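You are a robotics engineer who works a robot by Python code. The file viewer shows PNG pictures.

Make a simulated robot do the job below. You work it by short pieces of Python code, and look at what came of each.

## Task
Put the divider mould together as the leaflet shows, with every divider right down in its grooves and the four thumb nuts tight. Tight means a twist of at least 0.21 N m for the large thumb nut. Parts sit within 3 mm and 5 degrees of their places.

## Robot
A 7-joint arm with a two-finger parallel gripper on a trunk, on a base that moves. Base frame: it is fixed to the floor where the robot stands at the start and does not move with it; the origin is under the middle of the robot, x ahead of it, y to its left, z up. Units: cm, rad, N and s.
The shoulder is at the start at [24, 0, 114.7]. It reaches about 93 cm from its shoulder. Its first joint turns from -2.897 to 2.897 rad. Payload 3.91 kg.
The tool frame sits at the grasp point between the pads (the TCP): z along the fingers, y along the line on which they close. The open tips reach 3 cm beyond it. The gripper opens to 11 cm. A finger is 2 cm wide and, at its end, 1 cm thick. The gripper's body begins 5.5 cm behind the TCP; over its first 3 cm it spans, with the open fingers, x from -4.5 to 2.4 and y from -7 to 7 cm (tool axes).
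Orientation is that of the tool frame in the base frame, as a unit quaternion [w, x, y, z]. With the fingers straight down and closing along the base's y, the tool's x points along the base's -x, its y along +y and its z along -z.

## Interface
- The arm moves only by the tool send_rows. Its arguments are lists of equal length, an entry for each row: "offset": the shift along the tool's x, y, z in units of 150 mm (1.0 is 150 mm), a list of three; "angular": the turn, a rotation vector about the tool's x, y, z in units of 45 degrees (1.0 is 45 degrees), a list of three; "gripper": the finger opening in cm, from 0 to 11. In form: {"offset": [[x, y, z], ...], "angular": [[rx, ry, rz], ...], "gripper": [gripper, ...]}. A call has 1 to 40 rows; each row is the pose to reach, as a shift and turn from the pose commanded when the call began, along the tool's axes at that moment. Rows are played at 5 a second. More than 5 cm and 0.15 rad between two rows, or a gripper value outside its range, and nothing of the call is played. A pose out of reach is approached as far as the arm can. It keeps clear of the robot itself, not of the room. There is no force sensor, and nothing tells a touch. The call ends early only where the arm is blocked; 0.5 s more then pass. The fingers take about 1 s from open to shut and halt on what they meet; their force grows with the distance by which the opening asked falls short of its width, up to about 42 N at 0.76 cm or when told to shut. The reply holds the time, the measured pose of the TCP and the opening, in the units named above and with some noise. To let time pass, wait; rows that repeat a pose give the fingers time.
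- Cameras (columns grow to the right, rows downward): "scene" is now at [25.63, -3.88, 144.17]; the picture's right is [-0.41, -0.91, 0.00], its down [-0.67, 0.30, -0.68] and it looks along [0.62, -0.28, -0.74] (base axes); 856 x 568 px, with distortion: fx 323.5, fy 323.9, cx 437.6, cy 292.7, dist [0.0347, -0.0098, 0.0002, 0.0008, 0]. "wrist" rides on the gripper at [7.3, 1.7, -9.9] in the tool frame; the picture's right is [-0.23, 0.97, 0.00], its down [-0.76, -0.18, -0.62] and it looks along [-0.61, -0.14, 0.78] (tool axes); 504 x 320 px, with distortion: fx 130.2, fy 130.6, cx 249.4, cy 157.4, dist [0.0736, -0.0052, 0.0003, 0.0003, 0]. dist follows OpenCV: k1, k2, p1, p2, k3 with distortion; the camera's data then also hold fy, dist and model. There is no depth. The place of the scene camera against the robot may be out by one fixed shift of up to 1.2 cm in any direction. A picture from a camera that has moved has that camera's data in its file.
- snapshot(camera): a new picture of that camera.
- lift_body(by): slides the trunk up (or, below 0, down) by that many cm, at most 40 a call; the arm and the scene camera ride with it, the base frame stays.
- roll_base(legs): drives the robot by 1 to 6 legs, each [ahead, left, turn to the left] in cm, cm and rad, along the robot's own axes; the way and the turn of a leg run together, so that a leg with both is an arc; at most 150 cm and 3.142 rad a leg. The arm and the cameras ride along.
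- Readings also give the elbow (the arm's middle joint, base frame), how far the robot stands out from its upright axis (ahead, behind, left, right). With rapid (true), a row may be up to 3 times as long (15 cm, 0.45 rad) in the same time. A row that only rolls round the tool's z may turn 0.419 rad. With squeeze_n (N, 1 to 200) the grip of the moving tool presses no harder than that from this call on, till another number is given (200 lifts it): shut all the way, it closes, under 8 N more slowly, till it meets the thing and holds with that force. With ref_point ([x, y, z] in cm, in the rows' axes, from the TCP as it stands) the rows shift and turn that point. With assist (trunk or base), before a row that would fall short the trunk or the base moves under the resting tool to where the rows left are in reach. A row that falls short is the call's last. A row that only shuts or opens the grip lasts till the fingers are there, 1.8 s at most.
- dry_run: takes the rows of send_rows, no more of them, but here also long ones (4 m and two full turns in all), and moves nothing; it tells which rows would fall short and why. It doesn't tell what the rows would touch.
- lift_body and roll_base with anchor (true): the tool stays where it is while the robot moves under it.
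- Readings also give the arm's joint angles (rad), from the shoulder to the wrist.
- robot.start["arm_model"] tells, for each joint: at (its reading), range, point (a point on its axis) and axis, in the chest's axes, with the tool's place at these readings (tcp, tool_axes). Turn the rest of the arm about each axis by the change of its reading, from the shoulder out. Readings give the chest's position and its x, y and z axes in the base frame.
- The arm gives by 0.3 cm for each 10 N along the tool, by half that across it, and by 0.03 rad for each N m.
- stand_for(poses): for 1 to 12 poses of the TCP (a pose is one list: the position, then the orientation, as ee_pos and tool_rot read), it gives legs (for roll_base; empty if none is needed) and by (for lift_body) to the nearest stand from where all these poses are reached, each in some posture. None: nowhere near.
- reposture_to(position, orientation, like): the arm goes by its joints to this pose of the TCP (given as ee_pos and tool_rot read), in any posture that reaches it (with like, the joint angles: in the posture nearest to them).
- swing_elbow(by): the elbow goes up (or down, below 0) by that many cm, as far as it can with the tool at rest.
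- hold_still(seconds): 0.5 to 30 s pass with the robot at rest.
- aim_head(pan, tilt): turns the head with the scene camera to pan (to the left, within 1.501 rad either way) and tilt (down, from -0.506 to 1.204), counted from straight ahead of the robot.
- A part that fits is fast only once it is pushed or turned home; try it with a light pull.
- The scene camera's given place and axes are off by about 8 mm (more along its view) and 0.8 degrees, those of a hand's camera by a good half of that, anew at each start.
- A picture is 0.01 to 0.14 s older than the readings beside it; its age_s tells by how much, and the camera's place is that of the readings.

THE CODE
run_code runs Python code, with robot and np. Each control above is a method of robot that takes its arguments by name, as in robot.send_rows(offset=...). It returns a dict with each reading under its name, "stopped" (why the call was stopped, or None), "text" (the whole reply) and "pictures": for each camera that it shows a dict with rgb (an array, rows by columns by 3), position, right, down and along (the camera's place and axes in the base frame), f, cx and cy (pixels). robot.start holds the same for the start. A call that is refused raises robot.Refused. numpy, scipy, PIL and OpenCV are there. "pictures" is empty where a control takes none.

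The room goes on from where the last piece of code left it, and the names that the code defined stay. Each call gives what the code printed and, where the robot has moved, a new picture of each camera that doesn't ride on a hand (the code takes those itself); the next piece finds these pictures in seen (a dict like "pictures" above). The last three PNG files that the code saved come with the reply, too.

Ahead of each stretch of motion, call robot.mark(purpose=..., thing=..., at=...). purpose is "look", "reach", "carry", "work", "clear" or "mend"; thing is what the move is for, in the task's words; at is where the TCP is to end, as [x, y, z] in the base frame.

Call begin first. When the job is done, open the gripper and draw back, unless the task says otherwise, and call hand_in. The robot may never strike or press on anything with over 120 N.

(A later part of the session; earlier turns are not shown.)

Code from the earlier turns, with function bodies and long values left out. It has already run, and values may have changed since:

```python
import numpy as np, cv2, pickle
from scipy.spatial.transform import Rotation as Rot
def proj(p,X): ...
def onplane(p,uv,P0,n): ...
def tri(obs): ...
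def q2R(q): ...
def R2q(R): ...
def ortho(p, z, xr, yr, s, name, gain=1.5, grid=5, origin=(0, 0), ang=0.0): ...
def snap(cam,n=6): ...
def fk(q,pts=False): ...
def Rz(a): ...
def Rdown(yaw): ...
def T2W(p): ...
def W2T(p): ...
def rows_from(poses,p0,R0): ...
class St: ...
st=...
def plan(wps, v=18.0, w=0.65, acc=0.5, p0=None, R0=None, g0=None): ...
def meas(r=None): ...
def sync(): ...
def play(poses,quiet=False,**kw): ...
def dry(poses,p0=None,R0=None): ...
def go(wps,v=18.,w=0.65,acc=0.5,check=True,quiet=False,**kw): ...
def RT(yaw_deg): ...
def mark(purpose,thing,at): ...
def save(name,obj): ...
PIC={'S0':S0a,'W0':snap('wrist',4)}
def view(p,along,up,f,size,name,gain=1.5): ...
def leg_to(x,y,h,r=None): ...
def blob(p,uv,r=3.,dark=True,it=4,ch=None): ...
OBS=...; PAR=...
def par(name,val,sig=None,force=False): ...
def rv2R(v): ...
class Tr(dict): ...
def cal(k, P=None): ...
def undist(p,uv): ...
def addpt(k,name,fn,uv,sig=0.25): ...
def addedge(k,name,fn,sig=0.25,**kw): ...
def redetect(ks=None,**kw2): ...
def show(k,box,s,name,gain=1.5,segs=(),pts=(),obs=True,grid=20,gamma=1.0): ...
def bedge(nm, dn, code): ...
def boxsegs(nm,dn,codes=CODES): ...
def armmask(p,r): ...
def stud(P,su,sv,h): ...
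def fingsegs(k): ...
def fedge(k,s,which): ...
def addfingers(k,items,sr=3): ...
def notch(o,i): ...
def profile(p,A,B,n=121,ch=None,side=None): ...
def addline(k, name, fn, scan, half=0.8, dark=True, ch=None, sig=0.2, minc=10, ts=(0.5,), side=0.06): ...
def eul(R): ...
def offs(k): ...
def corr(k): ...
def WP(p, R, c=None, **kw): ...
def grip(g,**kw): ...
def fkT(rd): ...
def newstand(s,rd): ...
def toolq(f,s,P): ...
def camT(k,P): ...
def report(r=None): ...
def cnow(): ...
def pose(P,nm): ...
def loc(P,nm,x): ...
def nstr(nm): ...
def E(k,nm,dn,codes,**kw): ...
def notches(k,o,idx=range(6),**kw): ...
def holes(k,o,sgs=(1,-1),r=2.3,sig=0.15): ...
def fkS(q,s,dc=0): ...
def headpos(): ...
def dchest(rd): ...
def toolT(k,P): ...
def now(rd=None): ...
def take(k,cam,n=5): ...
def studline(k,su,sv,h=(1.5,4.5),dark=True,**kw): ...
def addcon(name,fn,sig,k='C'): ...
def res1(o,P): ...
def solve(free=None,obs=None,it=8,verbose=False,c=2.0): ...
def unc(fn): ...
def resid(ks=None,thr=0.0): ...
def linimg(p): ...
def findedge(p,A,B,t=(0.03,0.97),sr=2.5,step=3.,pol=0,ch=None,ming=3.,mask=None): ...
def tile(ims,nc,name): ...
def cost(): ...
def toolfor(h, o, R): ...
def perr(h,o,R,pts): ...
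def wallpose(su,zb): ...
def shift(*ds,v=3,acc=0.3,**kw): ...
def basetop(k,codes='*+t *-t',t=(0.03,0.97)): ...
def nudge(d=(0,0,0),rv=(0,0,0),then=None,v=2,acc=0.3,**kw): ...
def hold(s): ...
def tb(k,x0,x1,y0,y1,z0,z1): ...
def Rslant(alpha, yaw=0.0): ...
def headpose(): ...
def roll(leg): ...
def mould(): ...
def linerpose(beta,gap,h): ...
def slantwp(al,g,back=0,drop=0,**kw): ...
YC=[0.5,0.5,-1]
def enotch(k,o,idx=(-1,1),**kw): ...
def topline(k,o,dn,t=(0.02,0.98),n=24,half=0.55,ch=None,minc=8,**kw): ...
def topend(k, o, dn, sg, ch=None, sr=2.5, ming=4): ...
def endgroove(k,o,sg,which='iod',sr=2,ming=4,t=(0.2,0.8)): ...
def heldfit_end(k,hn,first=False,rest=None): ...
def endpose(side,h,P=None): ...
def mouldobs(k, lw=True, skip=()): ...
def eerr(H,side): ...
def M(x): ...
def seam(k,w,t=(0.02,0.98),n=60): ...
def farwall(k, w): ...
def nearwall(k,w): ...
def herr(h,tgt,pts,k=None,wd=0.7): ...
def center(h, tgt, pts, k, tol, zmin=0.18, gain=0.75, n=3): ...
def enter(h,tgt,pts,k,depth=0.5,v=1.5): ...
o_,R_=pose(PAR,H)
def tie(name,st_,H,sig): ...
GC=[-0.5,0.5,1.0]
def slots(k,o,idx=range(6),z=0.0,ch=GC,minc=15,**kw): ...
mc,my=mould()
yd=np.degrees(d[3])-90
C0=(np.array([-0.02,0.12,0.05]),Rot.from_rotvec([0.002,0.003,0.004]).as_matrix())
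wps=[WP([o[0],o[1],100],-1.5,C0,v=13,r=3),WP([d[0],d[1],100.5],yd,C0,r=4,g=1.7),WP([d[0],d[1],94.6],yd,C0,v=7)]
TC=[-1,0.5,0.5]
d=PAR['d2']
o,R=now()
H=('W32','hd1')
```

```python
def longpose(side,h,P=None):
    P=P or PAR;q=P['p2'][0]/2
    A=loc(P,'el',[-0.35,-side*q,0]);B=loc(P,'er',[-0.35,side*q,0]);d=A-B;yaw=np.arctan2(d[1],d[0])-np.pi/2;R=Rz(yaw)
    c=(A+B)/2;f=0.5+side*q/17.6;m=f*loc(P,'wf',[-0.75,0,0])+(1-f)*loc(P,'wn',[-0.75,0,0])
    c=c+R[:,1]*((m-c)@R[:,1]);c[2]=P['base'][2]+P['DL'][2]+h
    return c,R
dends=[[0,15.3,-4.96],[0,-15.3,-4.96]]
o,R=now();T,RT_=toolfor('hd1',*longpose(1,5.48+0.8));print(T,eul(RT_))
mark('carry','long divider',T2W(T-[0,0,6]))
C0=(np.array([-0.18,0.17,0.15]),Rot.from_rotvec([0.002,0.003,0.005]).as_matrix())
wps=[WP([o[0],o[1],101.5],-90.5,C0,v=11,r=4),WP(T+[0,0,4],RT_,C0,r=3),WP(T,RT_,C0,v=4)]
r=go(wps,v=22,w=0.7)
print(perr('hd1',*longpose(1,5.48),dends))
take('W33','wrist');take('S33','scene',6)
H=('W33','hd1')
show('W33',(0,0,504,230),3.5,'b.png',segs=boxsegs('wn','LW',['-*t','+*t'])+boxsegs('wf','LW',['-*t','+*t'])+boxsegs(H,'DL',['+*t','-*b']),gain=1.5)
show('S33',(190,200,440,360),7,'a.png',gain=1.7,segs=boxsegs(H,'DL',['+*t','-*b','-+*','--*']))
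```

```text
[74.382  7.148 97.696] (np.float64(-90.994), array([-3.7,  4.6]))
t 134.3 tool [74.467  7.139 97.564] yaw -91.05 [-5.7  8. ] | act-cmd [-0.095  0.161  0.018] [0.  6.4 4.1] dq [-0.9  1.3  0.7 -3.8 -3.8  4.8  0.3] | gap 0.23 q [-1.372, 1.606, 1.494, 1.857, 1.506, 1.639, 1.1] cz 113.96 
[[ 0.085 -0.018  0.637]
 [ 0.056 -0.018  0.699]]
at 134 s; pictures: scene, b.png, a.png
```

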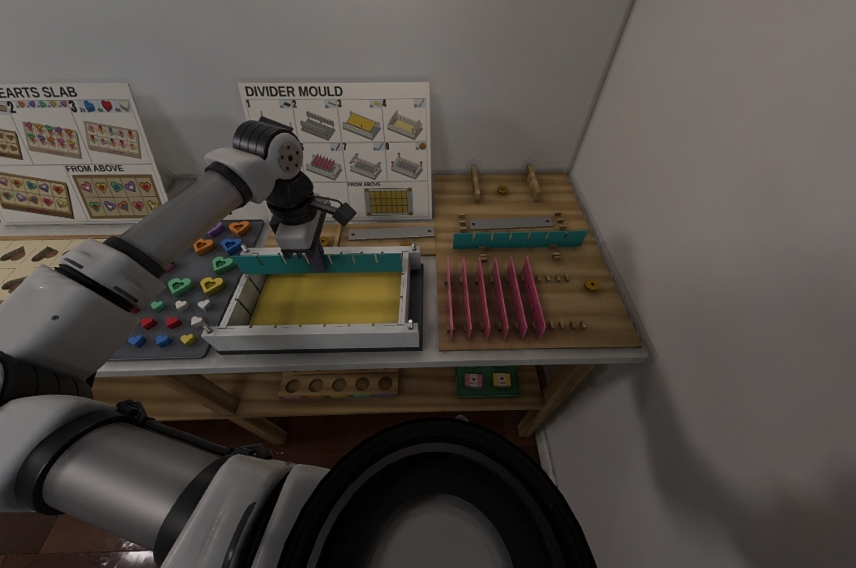

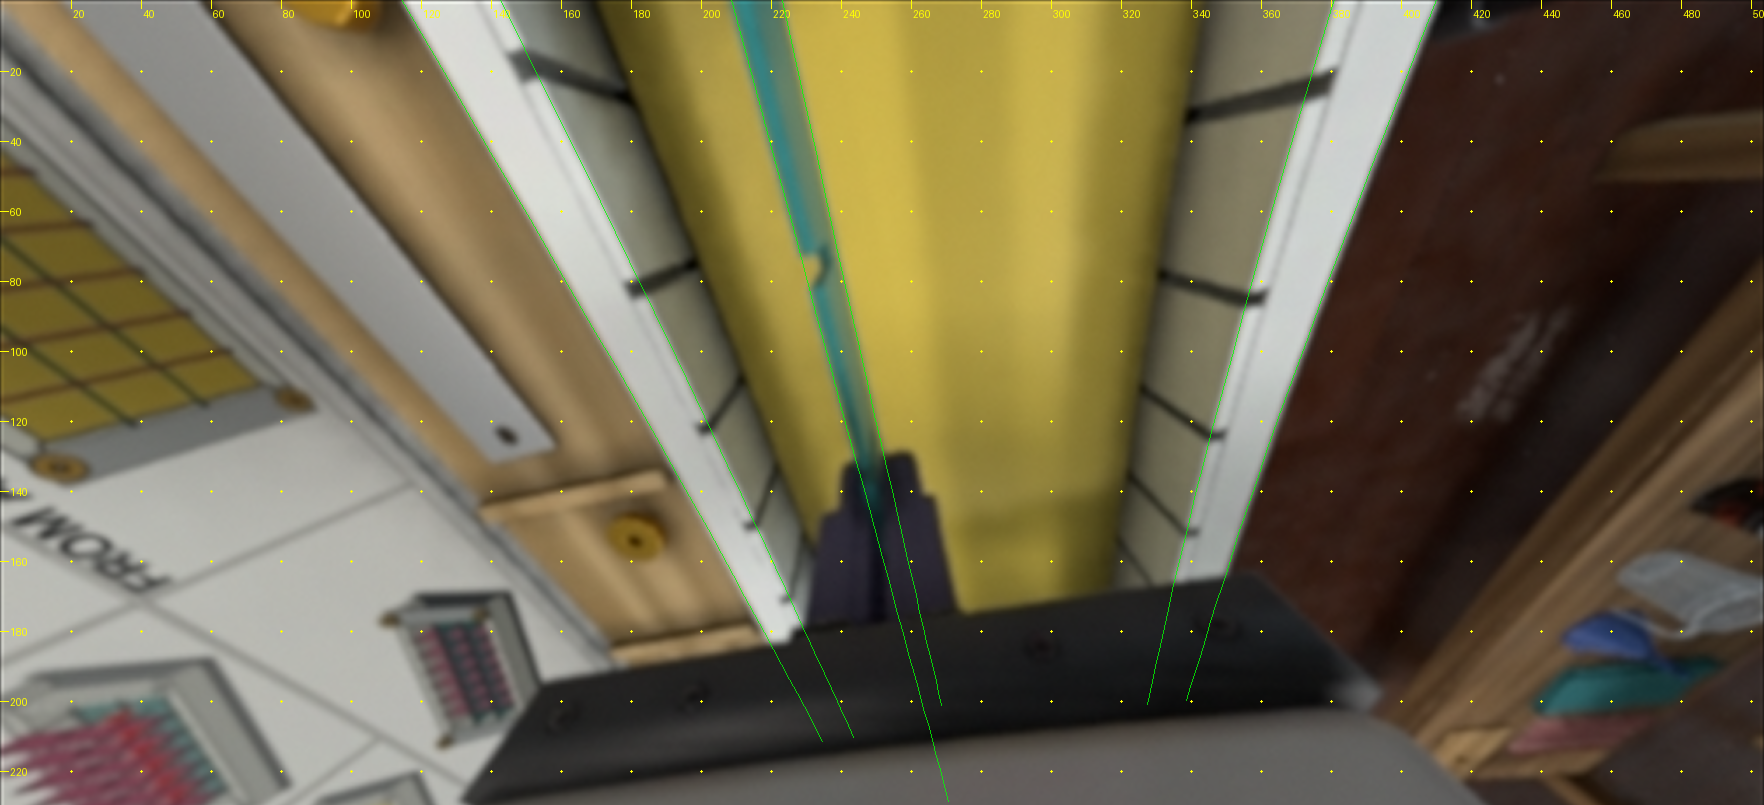

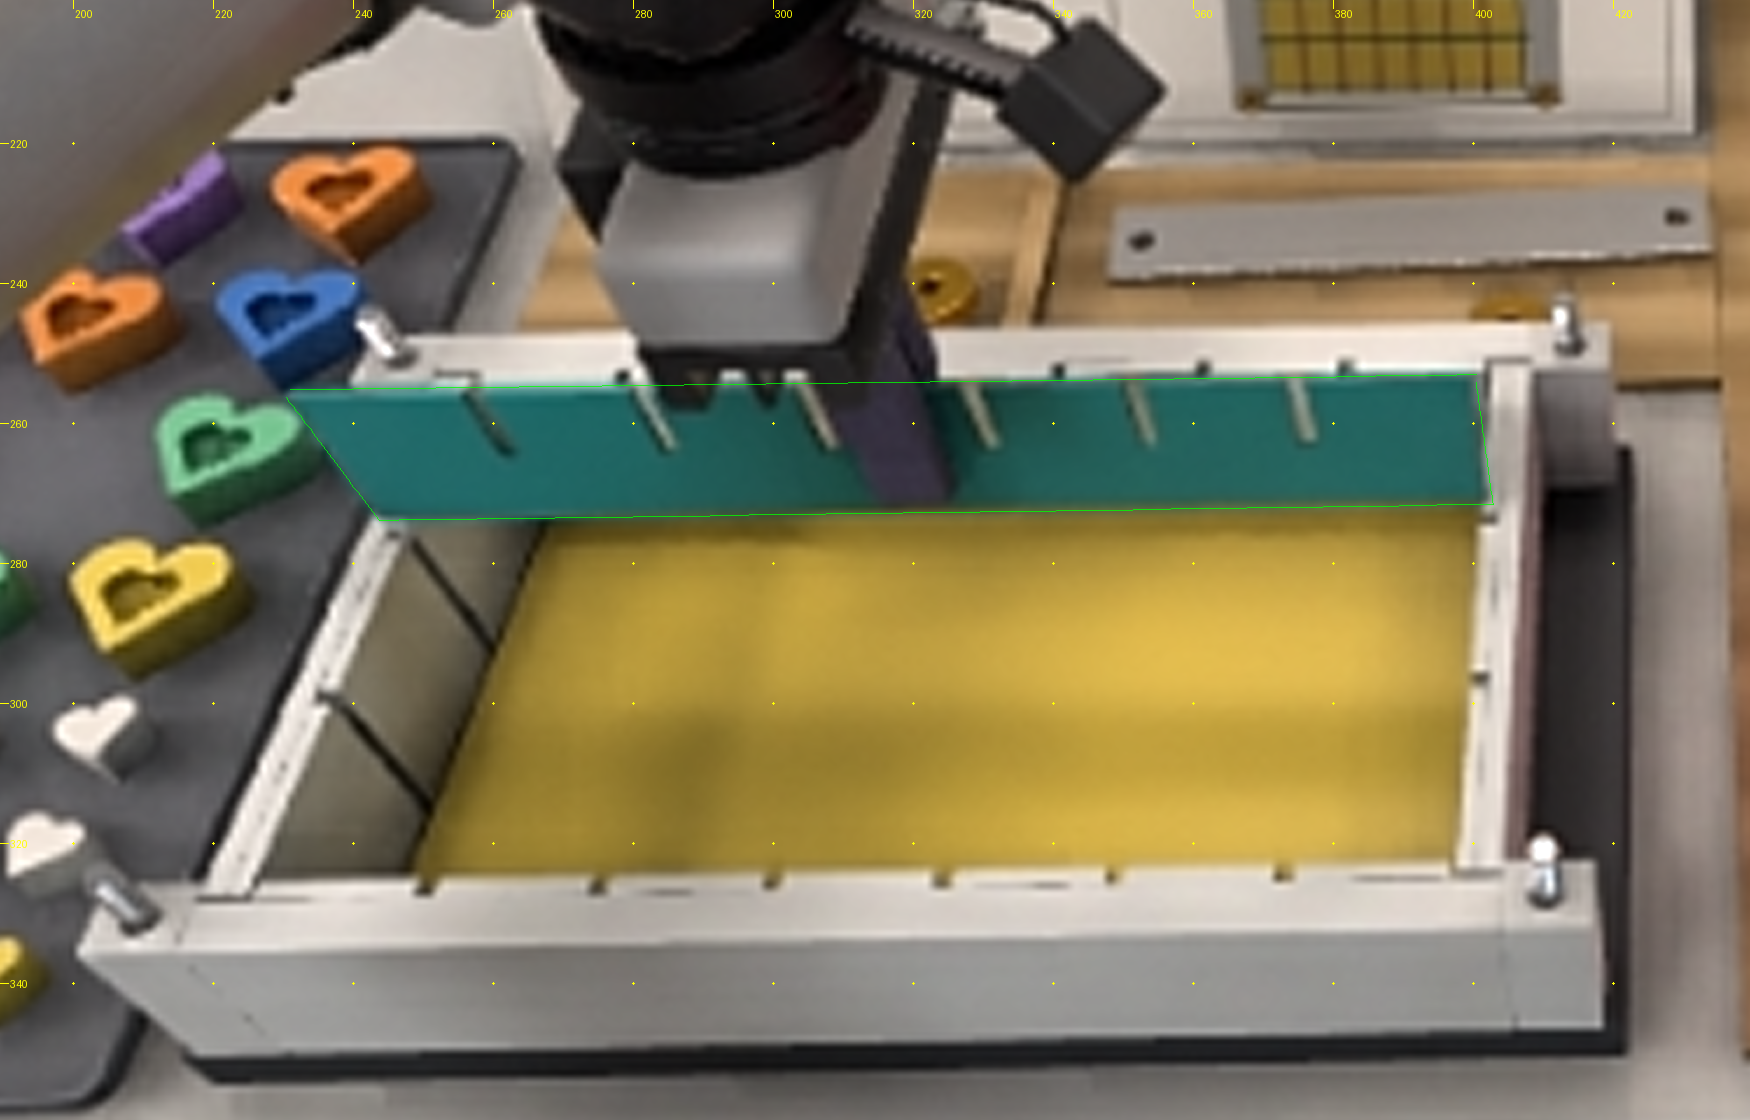

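```python
def bothwalls(k):
    r=[]
    for w in('wn','wf'):
        r.append(notches(k,w,minc=25));E(k,w,'LW','-*t +*t',sr=1.8,ming=4);seam(k,w)
    return r
def scenemould(k,ends=True):
    mouldobs(k);E(k,'wn','LW','+*t +*b',sr=2,ming=4);E(k,'base','BD','-*b',sr=2,ming=6);E(k,'wf','LW','+*t',sr=2,ming=4)
    if ends:
        for e in('el','er'): E(k,e,'ED','-*t +*t',sr=1.5,ming=4,t=(0.1,0.9));enotch(k,e)
for it in range(2):
    print(bothwalls('W33'))
    E('W33',H,'DL','+*t -*b',sr=2.5,ming=3,ch=TC,t=(0.15,0.42));print(slots('W33',H,ch=[-1,0,0.3]))
    scenemould('S33');OBS[:]=[o for o in OBS if not(o['k']=='S33' and (o['name'].startswith('wfn') or o['name'] in('wf-*t',)))]
    enotch('S33','el',idx=(1,));enotch('S33','er',idx=(-1,));OBS[:]=[o for o in OBS if not(o['k']=='S33' and o['name'] in('eln-1',))]
    E('S33',H,'DL','+*t -*b',sr=2,ming=4,ch=[1,0,0],t=(0.02,0.86));E('S33',H,'DL','--*',sr=2,ming=4,ch=[1,0,0],t=(0.1,0.9));E('S33',H,'DL','-+*',sr=2,ming=4,ch=[-1,1,0],t=(0.1,0.5))
    for nm in('b1L','b1R','nutC','nutD'): addpt('S33',nm,(lambda P,nm=nm:P[nm]),blob(PIC['S33'],proj(cal('S33'),PAR[nm]),2),0.25)
    addpt('W33','b1L',lambda P:P['b1L'],blob(PIC['W33'],proj(cal('W33'),PAR['b1L']),3.5),0.3);addpt('W33','nutA',lambda P:P['nutA'],blob(PIC['W33'],proj(cal('W33'),PAR['nutA']),2.5),0.25)
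    solve()
solve(verbose=['hd1','dW33','dS33','DL','el','er','p2']);resid(['W33','S33']);mc,my=mould()
def gerr(H,tf,pts):
    pts=np.array(pts,float)
    def f(P):
        o,R=tf(P);return (loc(P,H,pts)-(o+pts@R.T)).ravel()
    a,b=unc(f);print(a.reshape(-1,3),'+-',b[:3])
gerr(H,lambda P:longpose(1,P['LW'][2],P),dends)
```

```text
[[None, 0.54, 0.41, 0.38, 0.42, None], [0.44, 0.41, 0.43, 0.47, None, None]]
[None, 0.39, None, None, None, None]
[[None, 0.54, 0.41, 0.38, 0.42, None], [0.44, 0.41, 0.43, 0.48, None, None]]
[None, 0.4, None, None, None, None]
DL [ 0.285  30.9716  4.9662] +- [0.015  0.0319 0.0295]
dS33 [-0.0076 -0.0015  0.0021 -0.0001 -0.0001  0.0001] +- [0.023  0.0232 0.0242 0.0004 0.0004 0.0004]
dW33 [ 0.0068  0.0063  0.0188  0.0002 -0.0002  0.0001] +- [0.02   0.0193 0.0203 0.0009 0.0009 0.0006]
el [71.8678 22.7848 92.4661  1.5474] +- [0.0425 0.0478 0.0565 0.0033]
er [71.2146 -8.5414 92.4687 -1.5954] +- [0.0337 0.0383 0.0564 0.0026]
hd1 [-0.0077 -0.1105  0.5673 -0.0025  0.0028 -0.0022] +- [0.0125 0.0153 0.0533 0.0017 0.0024 0.0033]
p2 [5.6718] +- [0.0154]
W33 wnn1[-0.03] wnn2[-0.05] wnn3[0.] wnn4[-0.05] wn-*t[0.06] wn+*t[-0.09] wnseam[0.07] wfn0[-0.23] wfn1[-0.01] wfn2[-0.02] wfn3[0.12] wf-*t[0.01] wf+*t[-0.02] wfseam[0.12] hd1+*t[0.16] hd1-*b[-0.05] hd1s1[0.04] b1L[0.07 0.28] nutA[0.07 0.27]
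S33 wnn0[-0.08] wnn1[0.11] wnn2[-0.07] wnn3[0.11] wnn4[0.09] wnn5[0.] wn-*t[0.2] wn+*t[-0.09] wn+*b[-0.07] base-*b[0.02] wf+*t[-0.09] el-*t[0.05] el+*t[-0.09] er-*t[0.16] er+*t[0.01] ern1[0.09] eln1[0.04] ern-1[-0.1] hd1+*t[0.26] hd1-*b[-0.07] hd1--*[-0.02] hd1-+*[0.03] b1L[-0.08 -0.09] b1R[0.12 0.03] nutC[-0.06 -0.05] nutD[ 0.2  -0.18]
[[ 0.064 -0.027  0.681]
 [ 0.07  -0.027  0.769]] +- [0.041 0.016 0.058]
at 134 s; pictures: none, as the robot has not moved
```

```python
import inspect
s=open('lib.py').read()
for k,v in PAR.items():
    if not(k[0]=='d' and k[1] in 'WS' and k[2:].isdigit()): print(k,np.round(v,4).tolist())
print(dends,TC,YC,GC,len(OBS))
for k in ('W33','S33','W32','W31'): print(k,[o['name'] for o in OBS if o['k']==k])
print([o['name'] for o in OBS if o['k']=='C'])
print(longpose(1,0.3),mould())
report()
show('W33',(0,0,504,320),3,'a.png');show('S33',(150,100,700,500),2.5,'b.png')
```

```text
scam [0.0119, 0.0131, 0.4211, -0.012, 0.0034, 0.0075, -0.0002]
sshift [-0.4583, 0.1163, -0.1743]
wcam [-0.3131, 0.1972, -0.5545, 0.0019, 0.0036, -0.0044, 0.0015]
W2L [97.0717, -17.5374, 90.7577]
W1L [91.8671, -17.4687, 90.7611]
W2R [96.6878, -52.2867, 90.8645]
W1R [91.5115, -52.2928, 90.821]
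b1R [93.1785, -13.9058, 86.1416]
b1L [92.7016, 5.077, 86.143]
nutC [74.2043, -48.4619, 87.011]
nutB [87.1728, -8.1232, 87.0205]
nutA [89.7279, 11.7588, 87.0262]
LW [1.989, 37.1879, 5.4802]
hs [34.7577]
pitch [4.285]
w1 [91.727, -34.8235, 91.1018, -0.0126]
w2 [96.9423, -34.8828, 91.0931, -0.0127]
base [71.5746, 7.0793, 86.983, -0.0207]
BD [21.1388, 38.3235, 1.6626]
ss [18.9945]
sh [7.5752]
fing [0.9651, 0.0733, 2.9913, 0.955, 1.3962, 0.9488]
gd [0.72]
ch0 [-0.1216, 0.0547, 0.112, -0.0002, -0.0001, -0.0002]
ch1 [0.0, 0.0, 0.0, 0.0, 0.0, 0.0]
dq [0.0, -0.0002, -0.0, 0.0, 0.0006, 0.0002, -0.0008]
h1 [-0.0018, -0.0679, 0.7057, -0.0025, -0.0021, -0.0065]
liner [109.0072, -35.0264, 89.404, -0.0135]
LD [16.7658, 29.7563, 0.2945]
h2 [-0.0201, 0.0813, 0.6289, 3.1392, -0.0004, -0.0006]
wf [81.1733, 6.8767, 92.4635, -0.0209]
DL [0.285, 30.9716, 4.9662]
d1 [87.0287, -34.7618, 90.5724, -0.0117, 0.0, 0.0]
d2 [83.2236, -34.7135, 90.5798, -0.012, 0.0, 0.0]
nutD [108.2767, -34.4927, 87.0182]
ch2 [-0.0147, -0.0327, 0.003, -0.0001, 0.0002, 0.0002]
hl [0.1489, 0.011, -9.2554, -0.0, -0.0029, 1.5757]
wn [62.022, 7.3698, 92.4713, 3.121]
lin [71.6049, 7.2489, 87.2861, -0.0199]
ED [1.1469, 17.7192, 5.4836]
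e1 [70.6802, -38.5665, 91.0837, 1.5587]
e2 [70.6307, -42.7609, 91.097, 1.5589]
p2 [5.6718]
ch3 [0.0376, 0.0511, -0.0169, -0.0002, -0.0002, -0.0004]
CD [0.3, 17.8578, 5.0391]
c1 [70.9066, -17.7099, 90.6519, 1.5584, 0.0, 0.0]
c2 [70.8031, -21.0758, 90.652, 1.5571, 0.0, 0.0]
c3 [70.7918, -24.447, 90.649, 1.558, 0.0, 0.0]
c4 [70.7571, -27.8277, 90.6521, 1.5586, 0.0, 0.0]
c5 [70.7131, -31.2072, 90.653, 1.5581, 0.0, 0.0]
c6 [70.6648, -34.5882, 90.6535, 1.559, 0.0, 0.0]
eg [14.924, 16.2476, 0.5196]
he1 [0.0014, 0.1342, 0.521, 0.0003, 0.0025, 0.0025]
er [71.2146, -8.5414, 92.4687, -1.5954]
lin2 [71.6221, 7.174, 87.2856, -0.0186]
lin3 [71.582, 6.9572, 87.2843, -0.0229]
he2 [-0.0046, -0.0422, 0.4666, 0.001, 0.0018, -0.0007]
seam [0.4961]
el [71.8678, 22.7848, 92.4661, 1.5474]
hd1 [-0.0077, -0.1105, 0.5673, -0.0025, 0.0028, -0.0022]
[[0, 15.3, -4.96], [0, -15.3, -4.96]] [-1, 0.5, 0.5] [0.5, 0.5, -1] [-0.5, 0.5, 1.0] 782
W33 ['wnn1', 'wnn2', 'wnn3', 'wnn4', 'wn-*t', 'wn+*t', 'wnseam', 'wfn0', 'wfn1', 'wfn2', 'wfn3', 'wf-*t', 'wf+*t', 'wfseam', 'hd1+*t', 'hd1-*b', 'hd1s1', 'b1L', 'nutA']
S33 ['wnn0', 'wnn1', 'wnn2', 'wnn3', 'wnn4', 'wnn5', 'wn-*t', 'wn+*t', 'wn+*b', 'base-*b', 'wf+*t', 'el-*t', 'el+*t', 'er-*t', 'er+*t', 'ern1', 'eln1', 'ern-1', 'hd1+*t', 'hd1-*b', 'hd1--*', 'hd1-+*', 'b1L', 'b1R', 'nutC', 'nutD']
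W32 ['hd1+*t', 'hd1-*b', 'hd1s1', 'd1top', 'd1s1', 'd1s2', 'c5top', 'c6top']
W31 ['d1top', 'd1s1', 'd1s2', 'd2s1', 'c4top', 'c5top', 'c6top', 'd2+*t']
['ss', 'barlevel', 'nutz', 'wz', 'h1rest', 'h1v', 'h1mid', 'h1seat', 'h2rest', 'h2v', 'h2mid', 'wfz', 'wnz', 'nutzD', 'linz', 'ez', 'cz', 'he1rest', 'he1v', 'he1mid', 'erz', 'lin2z', 'lin3z', 'he2rest', 'he2v', 'he2mid', 'elz', 'eltie', 'ertie', 'dz', 'hd1rest', 'hd1v', 'hd1mid']
(array([74.376,  7.05 , 92.249]), array([[ 1.   ,  0.021,  0.   ],
       [-0.021,  1.   , -0.   ],
       [-0.   ,  0.   ,  1.   ]])) (array([71.598,  7.123, 86.983]), np.float64(-0.020763575440579274))
t 134.3 tool [74.469  7.138 97.567] yaw -91.04 [-5.7  7.9] | act-cmd [-0.092  0.16   0.022] [-0.   6.3  4.2] dq [-0.8  1.3  0.7 -3.8 -3.8  4.8  0.3] | gap 0.23 q [-1.372, 1.606, 1.494, 1.857, 1.506, 1.639, 1.1] cz 113.96
at 134 s; pictures: a.png, b.png
```

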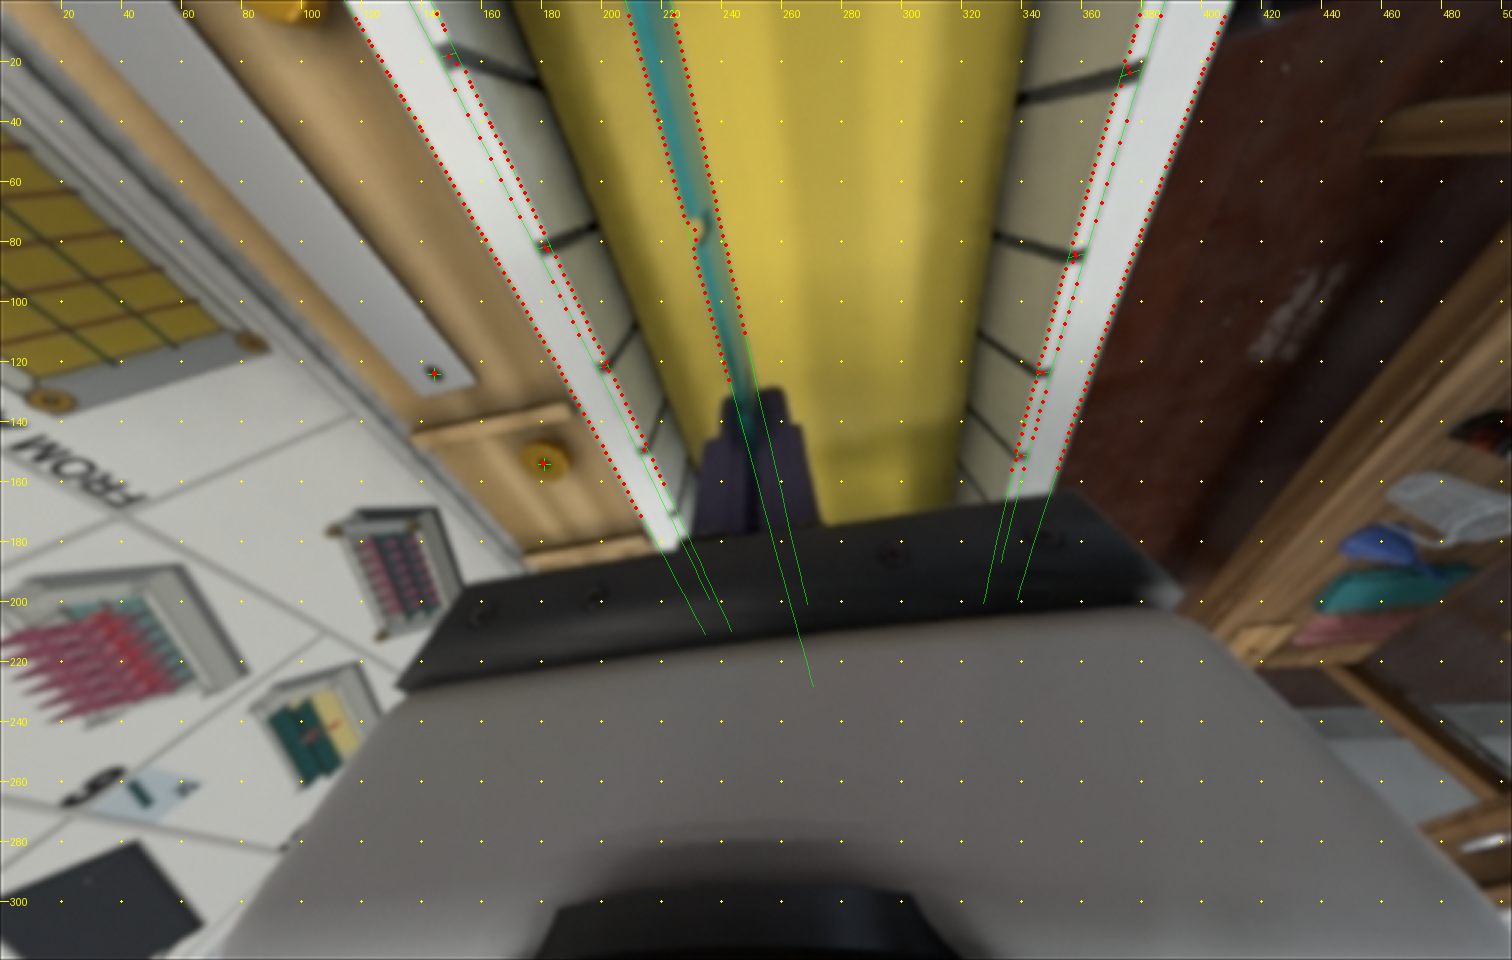

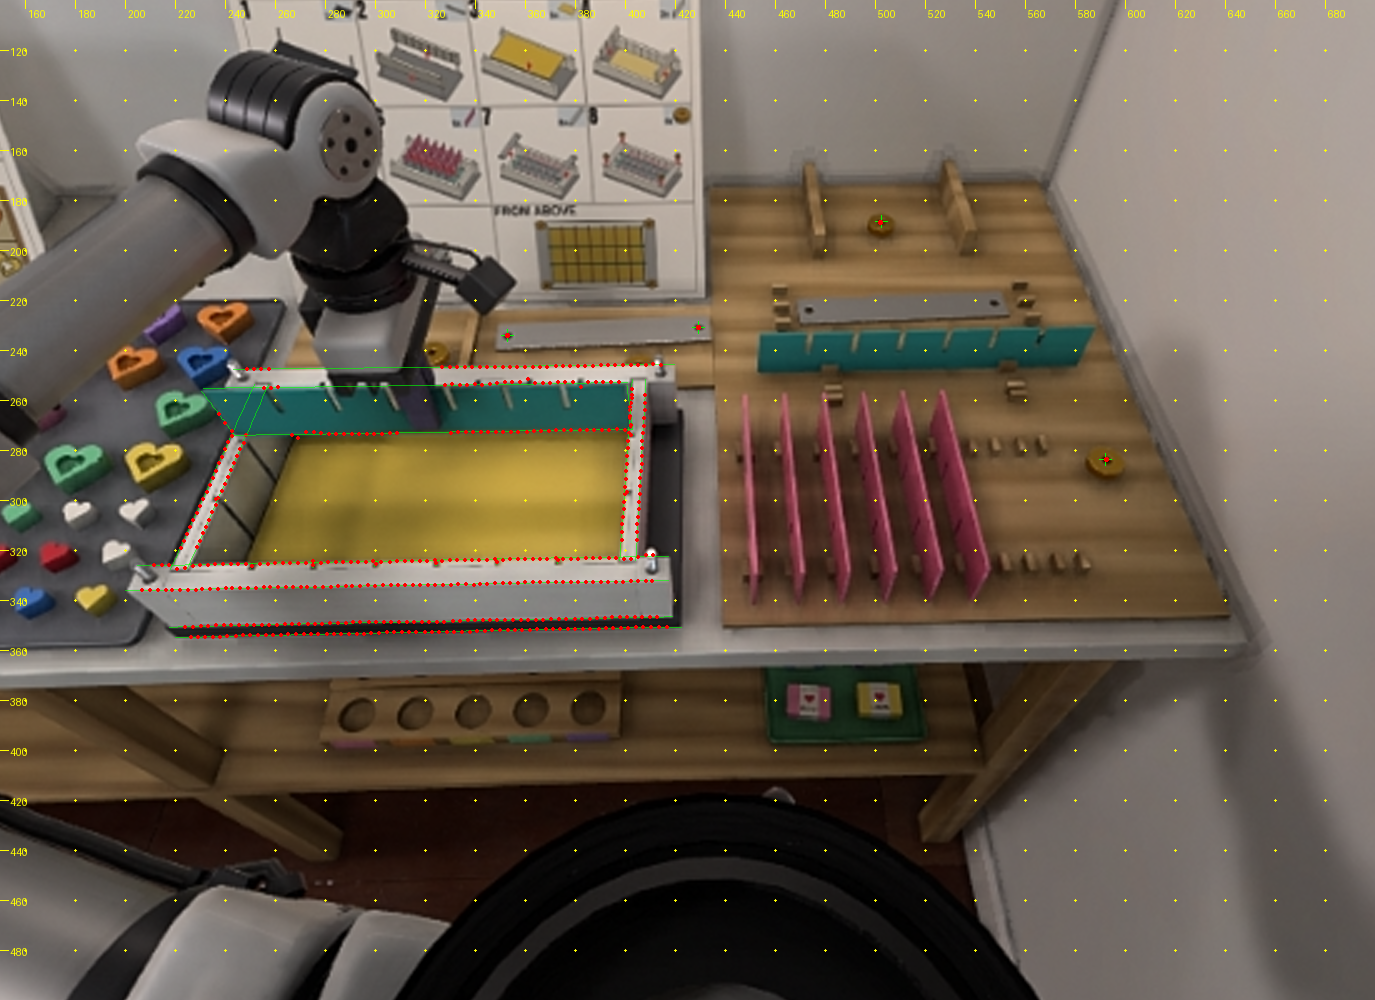

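```python
tg=longpose(1,5.48)
pf,Rf=toolfor('hd1',*longpose(1,0.3))
mark('carry','long divider',T2W(pf))
ok=center('hd1',tg,dends,'W33',(0.045,0.08));print(ok)
if ok: f,e=enter('hd1',tg,dends,'W33')
```

```text
err [[0.062, -0.029, 0.674], [0.068, -0.029, 0.765]]
   err [[-0.058, -0.037, 0.355], [-0.036, -0.037, 0.446]]
   err [[-0.003, 0.044, 0.359], [0.019, 0.043, 0.471]]
True
t 137.2 tool [74.426  7.113 96.333] yaw -90.93 [-4.8  5.6] | act-cmd [-0.123  0.107  0.227] [0.9 4.  6.1] dq [-1.9  3.8 -3.  -0.5 -5.6  5.7 -4. ] | gap 0.23 q [-1.375, 1.592, 1.515, 1.864, 1.527, 1.621, 1.096] cz 113.96 
   in [[-0.001, -0.05, -0.545], [0.063, -0.051, -0.485]] give 0.041
at 137 s; pictures: scene
```

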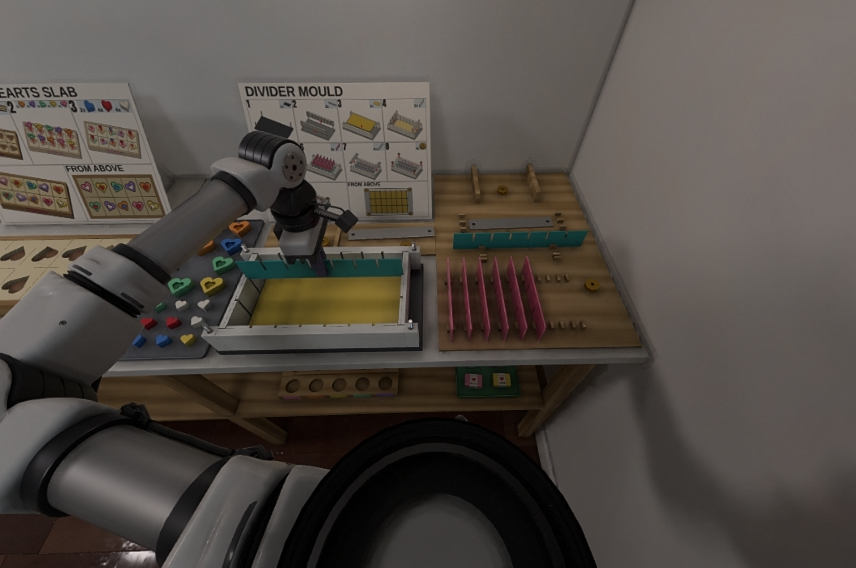

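```python
take('S34','scene');take('W34','wrist')
H=('S34','hd1')
a=show('S34',(215,235,425,300),7,'a.png',segs=boxsegs(H,'DL'),obs=False)
show('S34',(215,235,425,300),7,'b.png',obs=False)
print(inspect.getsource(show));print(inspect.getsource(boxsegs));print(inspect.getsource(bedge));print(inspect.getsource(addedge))
```

```text
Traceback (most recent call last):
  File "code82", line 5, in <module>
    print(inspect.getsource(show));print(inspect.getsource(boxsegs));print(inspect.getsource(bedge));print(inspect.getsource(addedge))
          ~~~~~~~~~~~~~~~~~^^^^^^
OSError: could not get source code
at 137 s; pictures: a.png, b.png
```

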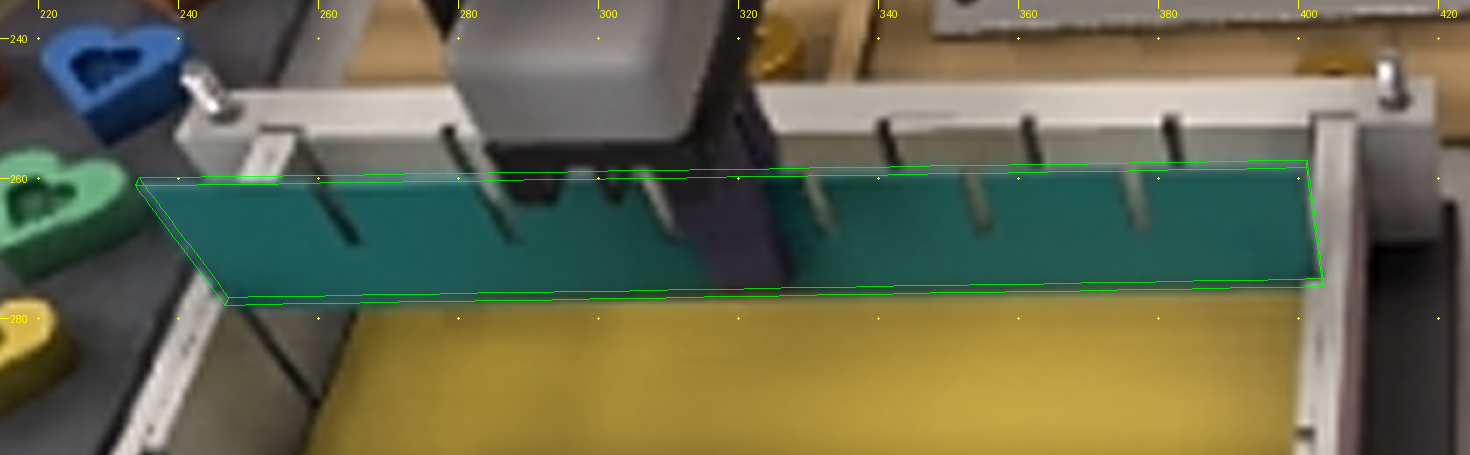

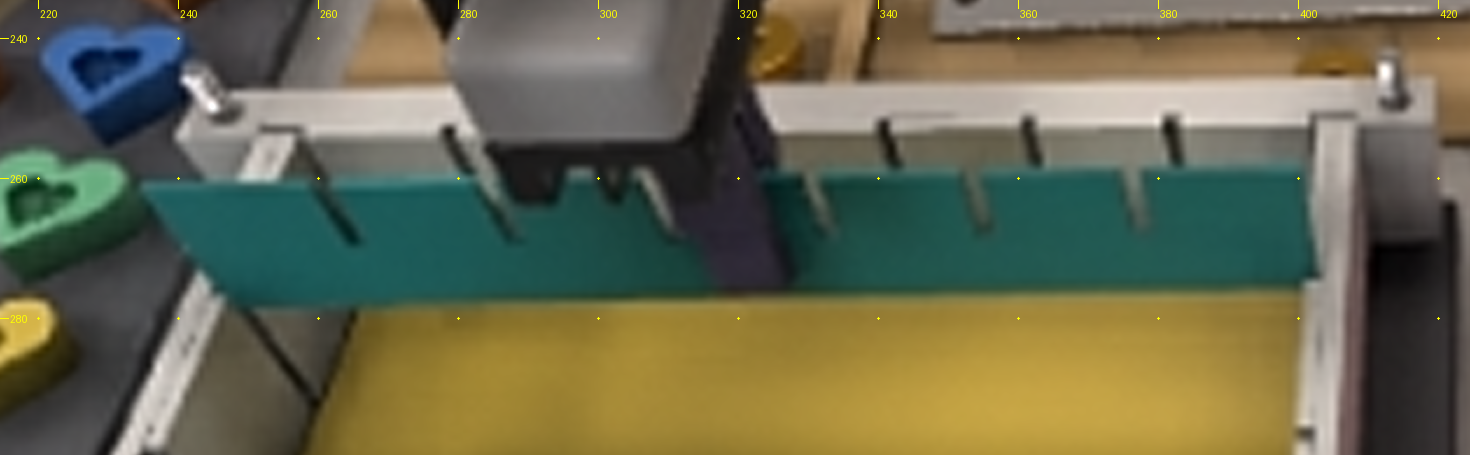

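```python
i=s.find('def addedge');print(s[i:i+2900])
def heldcheck(k,h,dn,codes='+*t -*b --* -+*',ch=TC):
    par('tmp',PAR[h],[0.03,0.2,0.3,0.004,0.03,0.004],force=True);H=(k,'tmp')
    n0=len(OBS);E(k,H,dn,codes,sr=2.5,ming=4,ch=ch)
    obs=[o for o in OBS if o['k']==k and o['name'].startswith('tmp')]
    solve(free=['tmp'],obs=obs);d=PAR['tmp']-PAR[h]
    for o in obs: print(o['name'],len(o['uv']),np.round(np.median(res1(o,PAR)),2),end='; ')
    OBS[:]=[o for o in OBS if not o['name'].startswith('tmp')]
    print('\nchange in grip',d[:3].round(3),(d[3:]*1000).round(1))
heldcheck('S34','hd1','DL');heldcheck('S33','hd1','DL')
```

```text
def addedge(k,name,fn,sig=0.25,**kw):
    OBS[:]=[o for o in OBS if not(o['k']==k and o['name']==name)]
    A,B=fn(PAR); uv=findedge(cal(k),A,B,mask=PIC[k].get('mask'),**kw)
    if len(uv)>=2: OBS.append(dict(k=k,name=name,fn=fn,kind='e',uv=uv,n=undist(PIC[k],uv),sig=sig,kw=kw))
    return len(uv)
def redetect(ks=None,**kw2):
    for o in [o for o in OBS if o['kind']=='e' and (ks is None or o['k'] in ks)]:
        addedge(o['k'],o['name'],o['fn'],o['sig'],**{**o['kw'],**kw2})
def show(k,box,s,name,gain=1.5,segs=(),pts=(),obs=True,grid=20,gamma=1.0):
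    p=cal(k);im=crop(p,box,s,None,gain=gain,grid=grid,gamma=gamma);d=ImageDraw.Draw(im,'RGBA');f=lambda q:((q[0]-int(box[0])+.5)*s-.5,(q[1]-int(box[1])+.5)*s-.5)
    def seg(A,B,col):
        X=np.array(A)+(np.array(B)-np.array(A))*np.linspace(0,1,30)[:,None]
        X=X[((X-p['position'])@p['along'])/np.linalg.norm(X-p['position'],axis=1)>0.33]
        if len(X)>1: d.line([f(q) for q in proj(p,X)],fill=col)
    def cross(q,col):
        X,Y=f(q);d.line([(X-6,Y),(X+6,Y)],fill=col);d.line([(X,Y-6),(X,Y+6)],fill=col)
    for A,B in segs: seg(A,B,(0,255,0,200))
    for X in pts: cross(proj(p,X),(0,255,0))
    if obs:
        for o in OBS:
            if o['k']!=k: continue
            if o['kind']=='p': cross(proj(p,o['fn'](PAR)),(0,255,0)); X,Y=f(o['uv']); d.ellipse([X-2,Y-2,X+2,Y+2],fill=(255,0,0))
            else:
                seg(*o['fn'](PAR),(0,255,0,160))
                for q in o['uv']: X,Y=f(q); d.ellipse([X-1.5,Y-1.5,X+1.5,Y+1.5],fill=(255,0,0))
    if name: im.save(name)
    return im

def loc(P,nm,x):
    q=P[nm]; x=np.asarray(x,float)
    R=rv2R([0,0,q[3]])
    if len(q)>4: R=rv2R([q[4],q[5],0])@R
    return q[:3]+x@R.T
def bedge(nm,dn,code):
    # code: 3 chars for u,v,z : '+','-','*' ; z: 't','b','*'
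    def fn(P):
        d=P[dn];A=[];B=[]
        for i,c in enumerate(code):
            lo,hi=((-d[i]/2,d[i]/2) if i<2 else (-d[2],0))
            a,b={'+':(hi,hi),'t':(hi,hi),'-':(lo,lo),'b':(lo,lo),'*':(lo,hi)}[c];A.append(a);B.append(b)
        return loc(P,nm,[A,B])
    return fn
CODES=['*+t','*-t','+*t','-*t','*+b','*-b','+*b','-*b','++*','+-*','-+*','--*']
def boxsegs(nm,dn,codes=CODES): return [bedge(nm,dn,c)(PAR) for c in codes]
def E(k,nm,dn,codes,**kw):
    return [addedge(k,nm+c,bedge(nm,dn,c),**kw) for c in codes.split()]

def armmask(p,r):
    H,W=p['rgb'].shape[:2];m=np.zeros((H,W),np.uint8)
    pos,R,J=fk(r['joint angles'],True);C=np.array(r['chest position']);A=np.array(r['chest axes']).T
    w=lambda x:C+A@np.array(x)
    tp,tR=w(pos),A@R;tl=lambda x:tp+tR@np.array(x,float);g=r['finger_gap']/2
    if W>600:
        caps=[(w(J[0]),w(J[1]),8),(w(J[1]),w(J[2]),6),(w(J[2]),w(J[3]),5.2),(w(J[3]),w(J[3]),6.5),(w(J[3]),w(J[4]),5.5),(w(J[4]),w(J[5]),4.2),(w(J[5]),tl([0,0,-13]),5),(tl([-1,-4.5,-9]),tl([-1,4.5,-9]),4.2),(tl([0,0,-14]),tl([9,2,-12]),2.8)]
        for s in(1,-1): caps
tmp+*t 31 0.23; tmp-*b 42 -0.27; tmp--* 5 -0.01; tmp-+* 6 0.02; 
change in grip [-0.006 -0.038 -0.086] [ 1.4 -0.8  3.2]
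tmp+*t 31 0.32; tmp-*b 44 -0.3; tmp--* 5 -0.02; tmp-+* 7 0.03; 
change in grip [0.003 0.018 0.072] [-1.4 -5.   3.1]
at 137 s; pictures: none, as the robot has not moved
```

```python
tg=longpose(1,0.3)
e=herr('hd1',tg,dends,'W33');print(e)
z0=cnow()[0][2]
m=e.mean(0)
go([dict(p=st.p+T2W([-m[0]*0.7,-m[1]*0.7,-(m[2]-0.5)]),v=4),dict(p=st.p+T2W([-m[0]*0.7,-m[1]*0.7,-(m[2]+0.25)]),v=2)],acc=0.3,check=False)
print(herr('hd1',tg,dends,'W33'),cnow()[0][2]-z0)
take('S35','scene');take('W35','wrist')
print(bothwalls('W35'))
H=('W35','hd1');E('W35',H,'DL','+*t',sr=2.5,ming=4,ch=TC);print(slots('W35',H))
solve(free=['dW35']);resid(['W35']);print(PAR['dW35'])
show('W35',(60,0,440,220),4,'a.png',segs=boxsegs(H,'DL'))
show('S35',(190,220,440,370),6,'b.png',obs=False)
```

```text
[[-0.001 -0.05   4.635]
 [ 0.063 -0.051  4.695]]
t 139.2 tool [74.319  7.296 91.758] yaw -91.03 [-2.2  3.8] | act-cmd [-0.208  0.256  0.567] [3.5 2.1 4.4] dq [-6.1  8.6 -8.   3.6 -8.4  8.9 -1.4] | gap 0.23 q [-1.379, 1.515, 1.588, 1.864, 1.625, 1.573, 1.103] cz 114.55 
[[-0.073  0.145  0.099]
 [-0.062  0.144  0.08 ]] 0.3401203090634084
[[None, None, 0.41, 0.41, None, None], [None, 0.44, 0.4, None, None, None]]
[None, 0.43, None, None, None, None]
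W35 wnn2[-0.04] wnn3[-0.06] wn-*t[0.07] wn+*t[-0.13] wnseam[0.07] wfn1[-0.07] wfn2[-0.04] wf-*t[0.02] wf+*t[-0.13] wfseam[0.1] hd1+*t[-0.03] hd1s1[-0.64]
[ 0.083 -0.036  0.02  -0.     0.     0.   ]
at 139 s; pictures: scene, a.png, b.png
```

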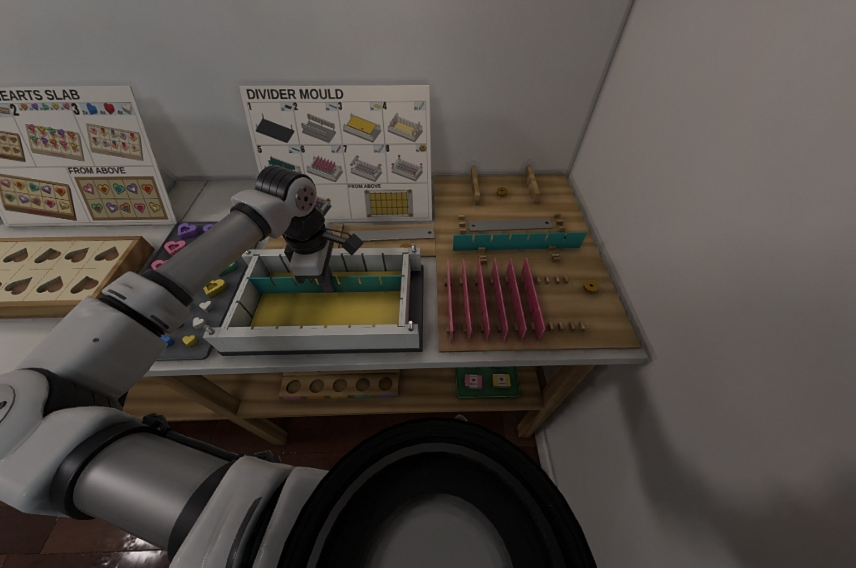

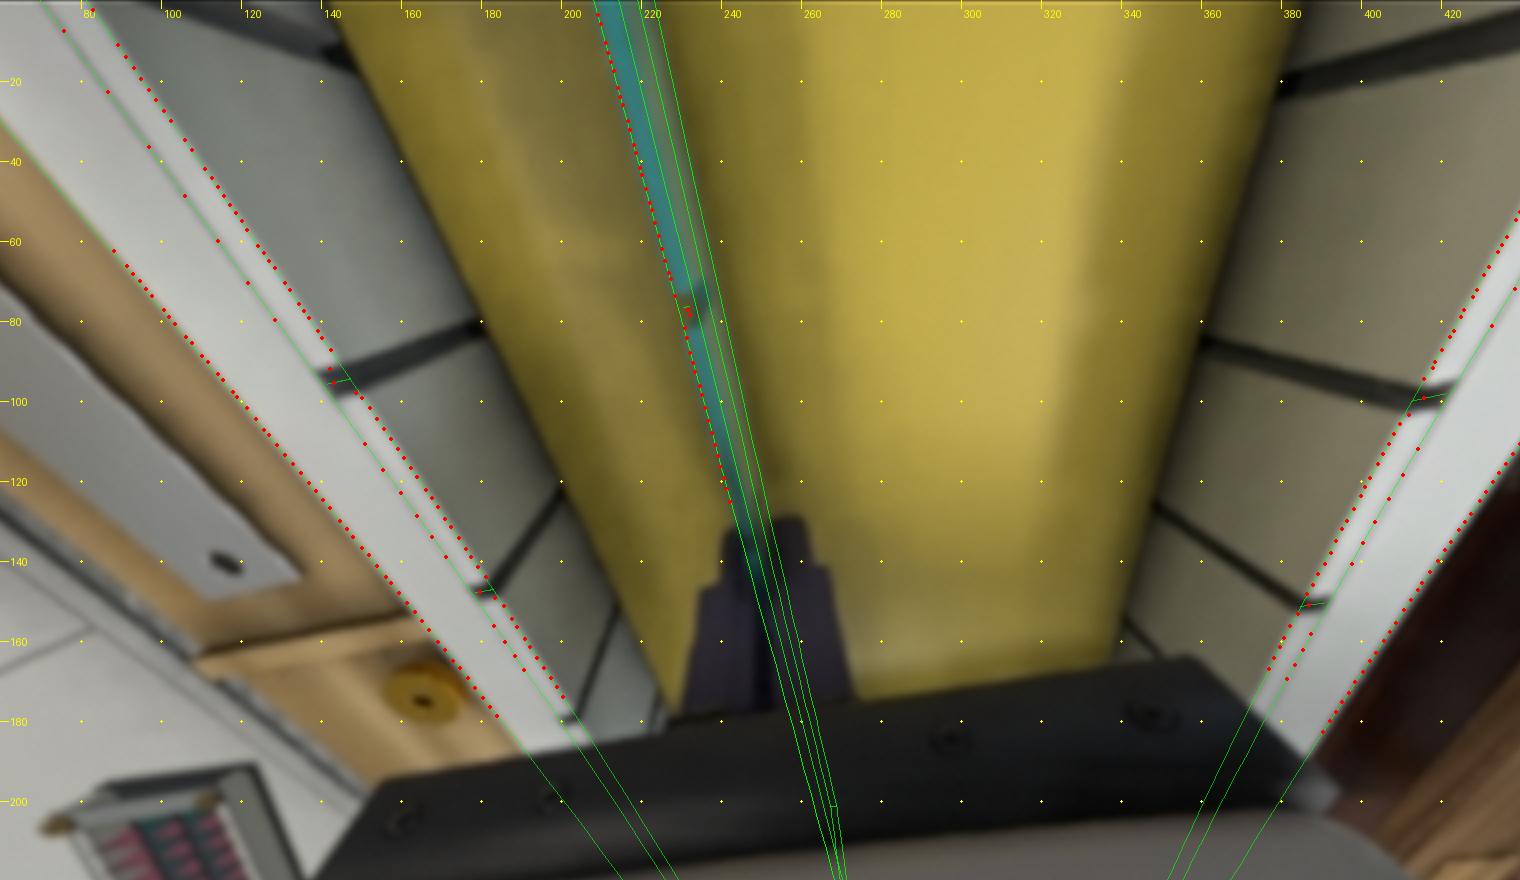

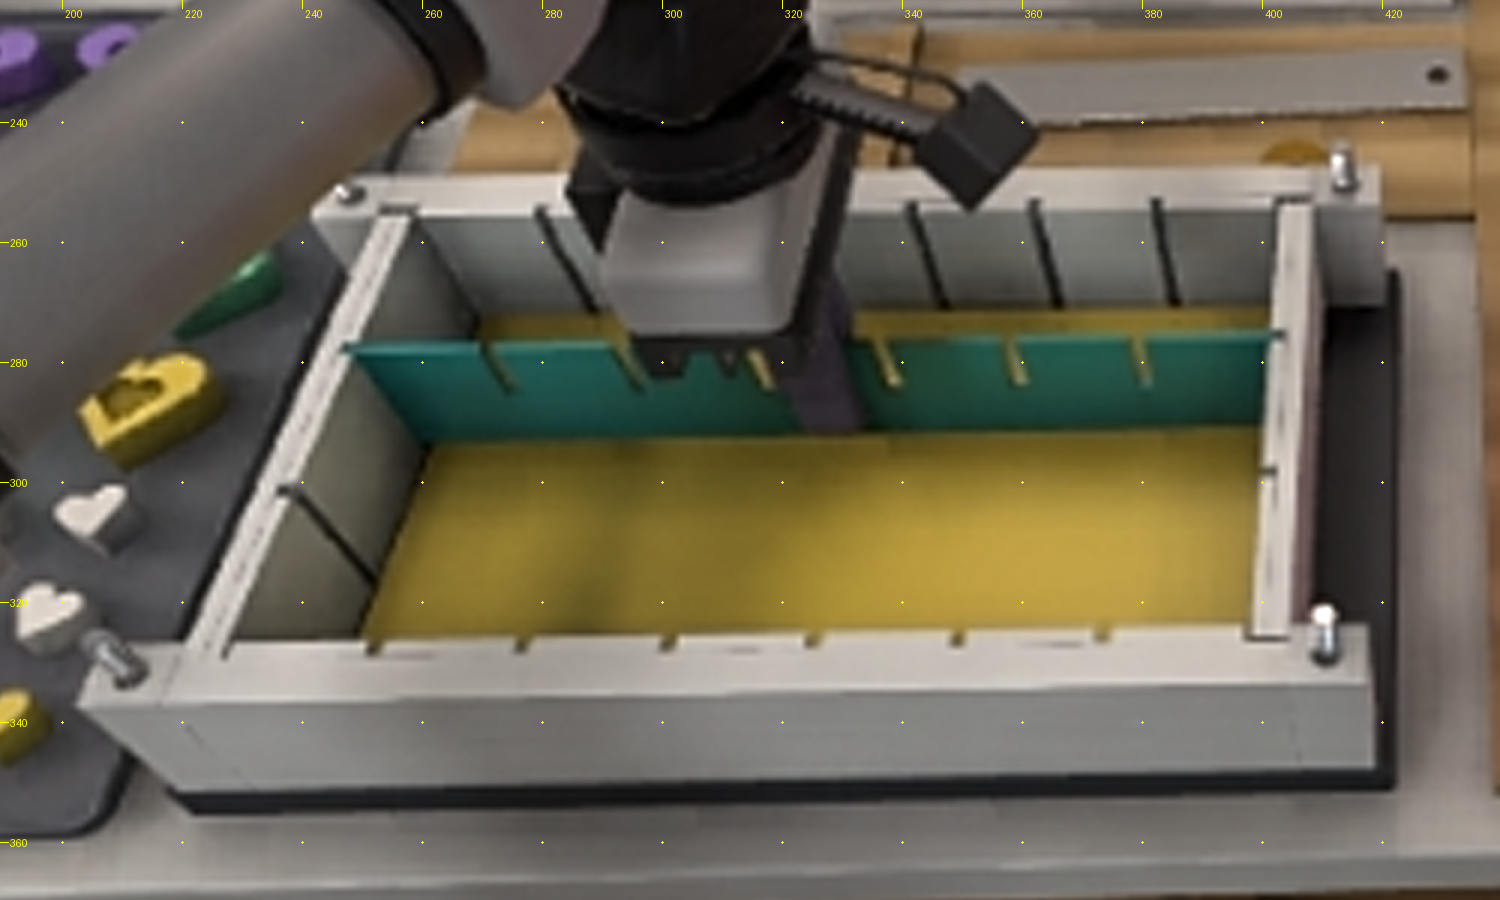

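```python
def slotsides(k,o,dn='DL',idx=range(6),z=(-0.5,-2.0),face=-1,ch=TC,**kw):
    # centre lines of the slots on the face of a plate, seen from the side
    out=[]
    for i in idx:
        fn=lambda P,i=i:loc(P,o,[[0,(i-2.5)*P['pitch'][0],z[0]],[0,(i-2.5)*P['pitch'][0],z[1]]])
        out.append(addline(k,nstr(o)+'S%d'%i,fn,pose(PAR,o)[1][:,1],ch=ch,minc=10,side=0.1,ts=np.linspace(0,1,4),**kw))
    return out
o,R=pose(PAR,('W35','hd1'))
par('lf',np.r_[o,np.arctan2(R[1,0],R[0,0]),0,0],[0.3,0.3,0.3,0.005,0.003,0.01],force=True)
OBS[:]=[o for o in OBS if not(o['k']=='W35' and o['name'].startswith('hd1'))]
scenemould('S35')
print(slotsides('S35','lf',idx=[0,1,3,4,5]))
E('S35','lf','DL','+*t -*b',sr=2,ming=4,ch=TC)
E('W35','lf','DL','+*t',sr=2.5,ming=4,ch=TC);print(slots('W35','lf',idx=[1]))
solve(free=['lf','dW35','dS35'],verbose=True);resid(['W35','S35'])
print(longpose(1,0.3)[0],PAR['dW33'])
show('S35',(230,240,420,340),8,'b.png')
show('W35',(200,40,270,120),12,'a.png')
```

```text
[0.66, 0.67, None, None, 0.68]
[0.43]
lf [74.3546  7.1909 92.4076 -0.0169  0.0008  0.0097] +- [0.0199 0.0132 0.0547 0.0018 0.0025 0.0074]
dW35 [ 0.0815 -0.0325  0.0198 -0.0002 -0.0001  0.0002] +- [0.0084 0.008  0.0073 0.0008 0.0009 0.0006]
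dS35 [ 0.0031 -0.0064  0.0037 -0.0002 -0.0001 -0.0001] +- [0.0232 0.0223 0.0245 0.0004 0.0004 0.0004]
W35 wnn2[-0.04] wnn3[-0.03] wn-*t[0.07] wn+*t[-0.13] wnseam[0.08] wfn1[-0.13] wfn2[-0.07] wf-*t[0.01] wf+*t[-0.13] wfseam[0.09] lf+*t[0.02] lfs1[0.09]
S35 wnn0[-0.06] wnn1[-0.12] wnn2[-0.11] wnn3[0.02] wnn4[0.08] wnn5[0.04] wn-*t[-0.03] wfn0[0.07] wf-*t[-0.06] wn+*t[-0.1] wn+*b[-0.14] base-*b[0.01] wf+*t[0.04] el-*t[0.12] el+*t[-0.01] eln1[-0.58] er-*t[0.1] er+*t[0.02] ern-1[0.05] ern1[0.19] lfS0[0.01] lfS1[0.03] lfS5[0.05] lf+*t[0.09] lf-*b[-0.1]
[74.376  7.05  92.249] [ 0.007  0.006  0.019  0.    -0.     0.   ]
at 139 s; pictures: b.png, a.png
```

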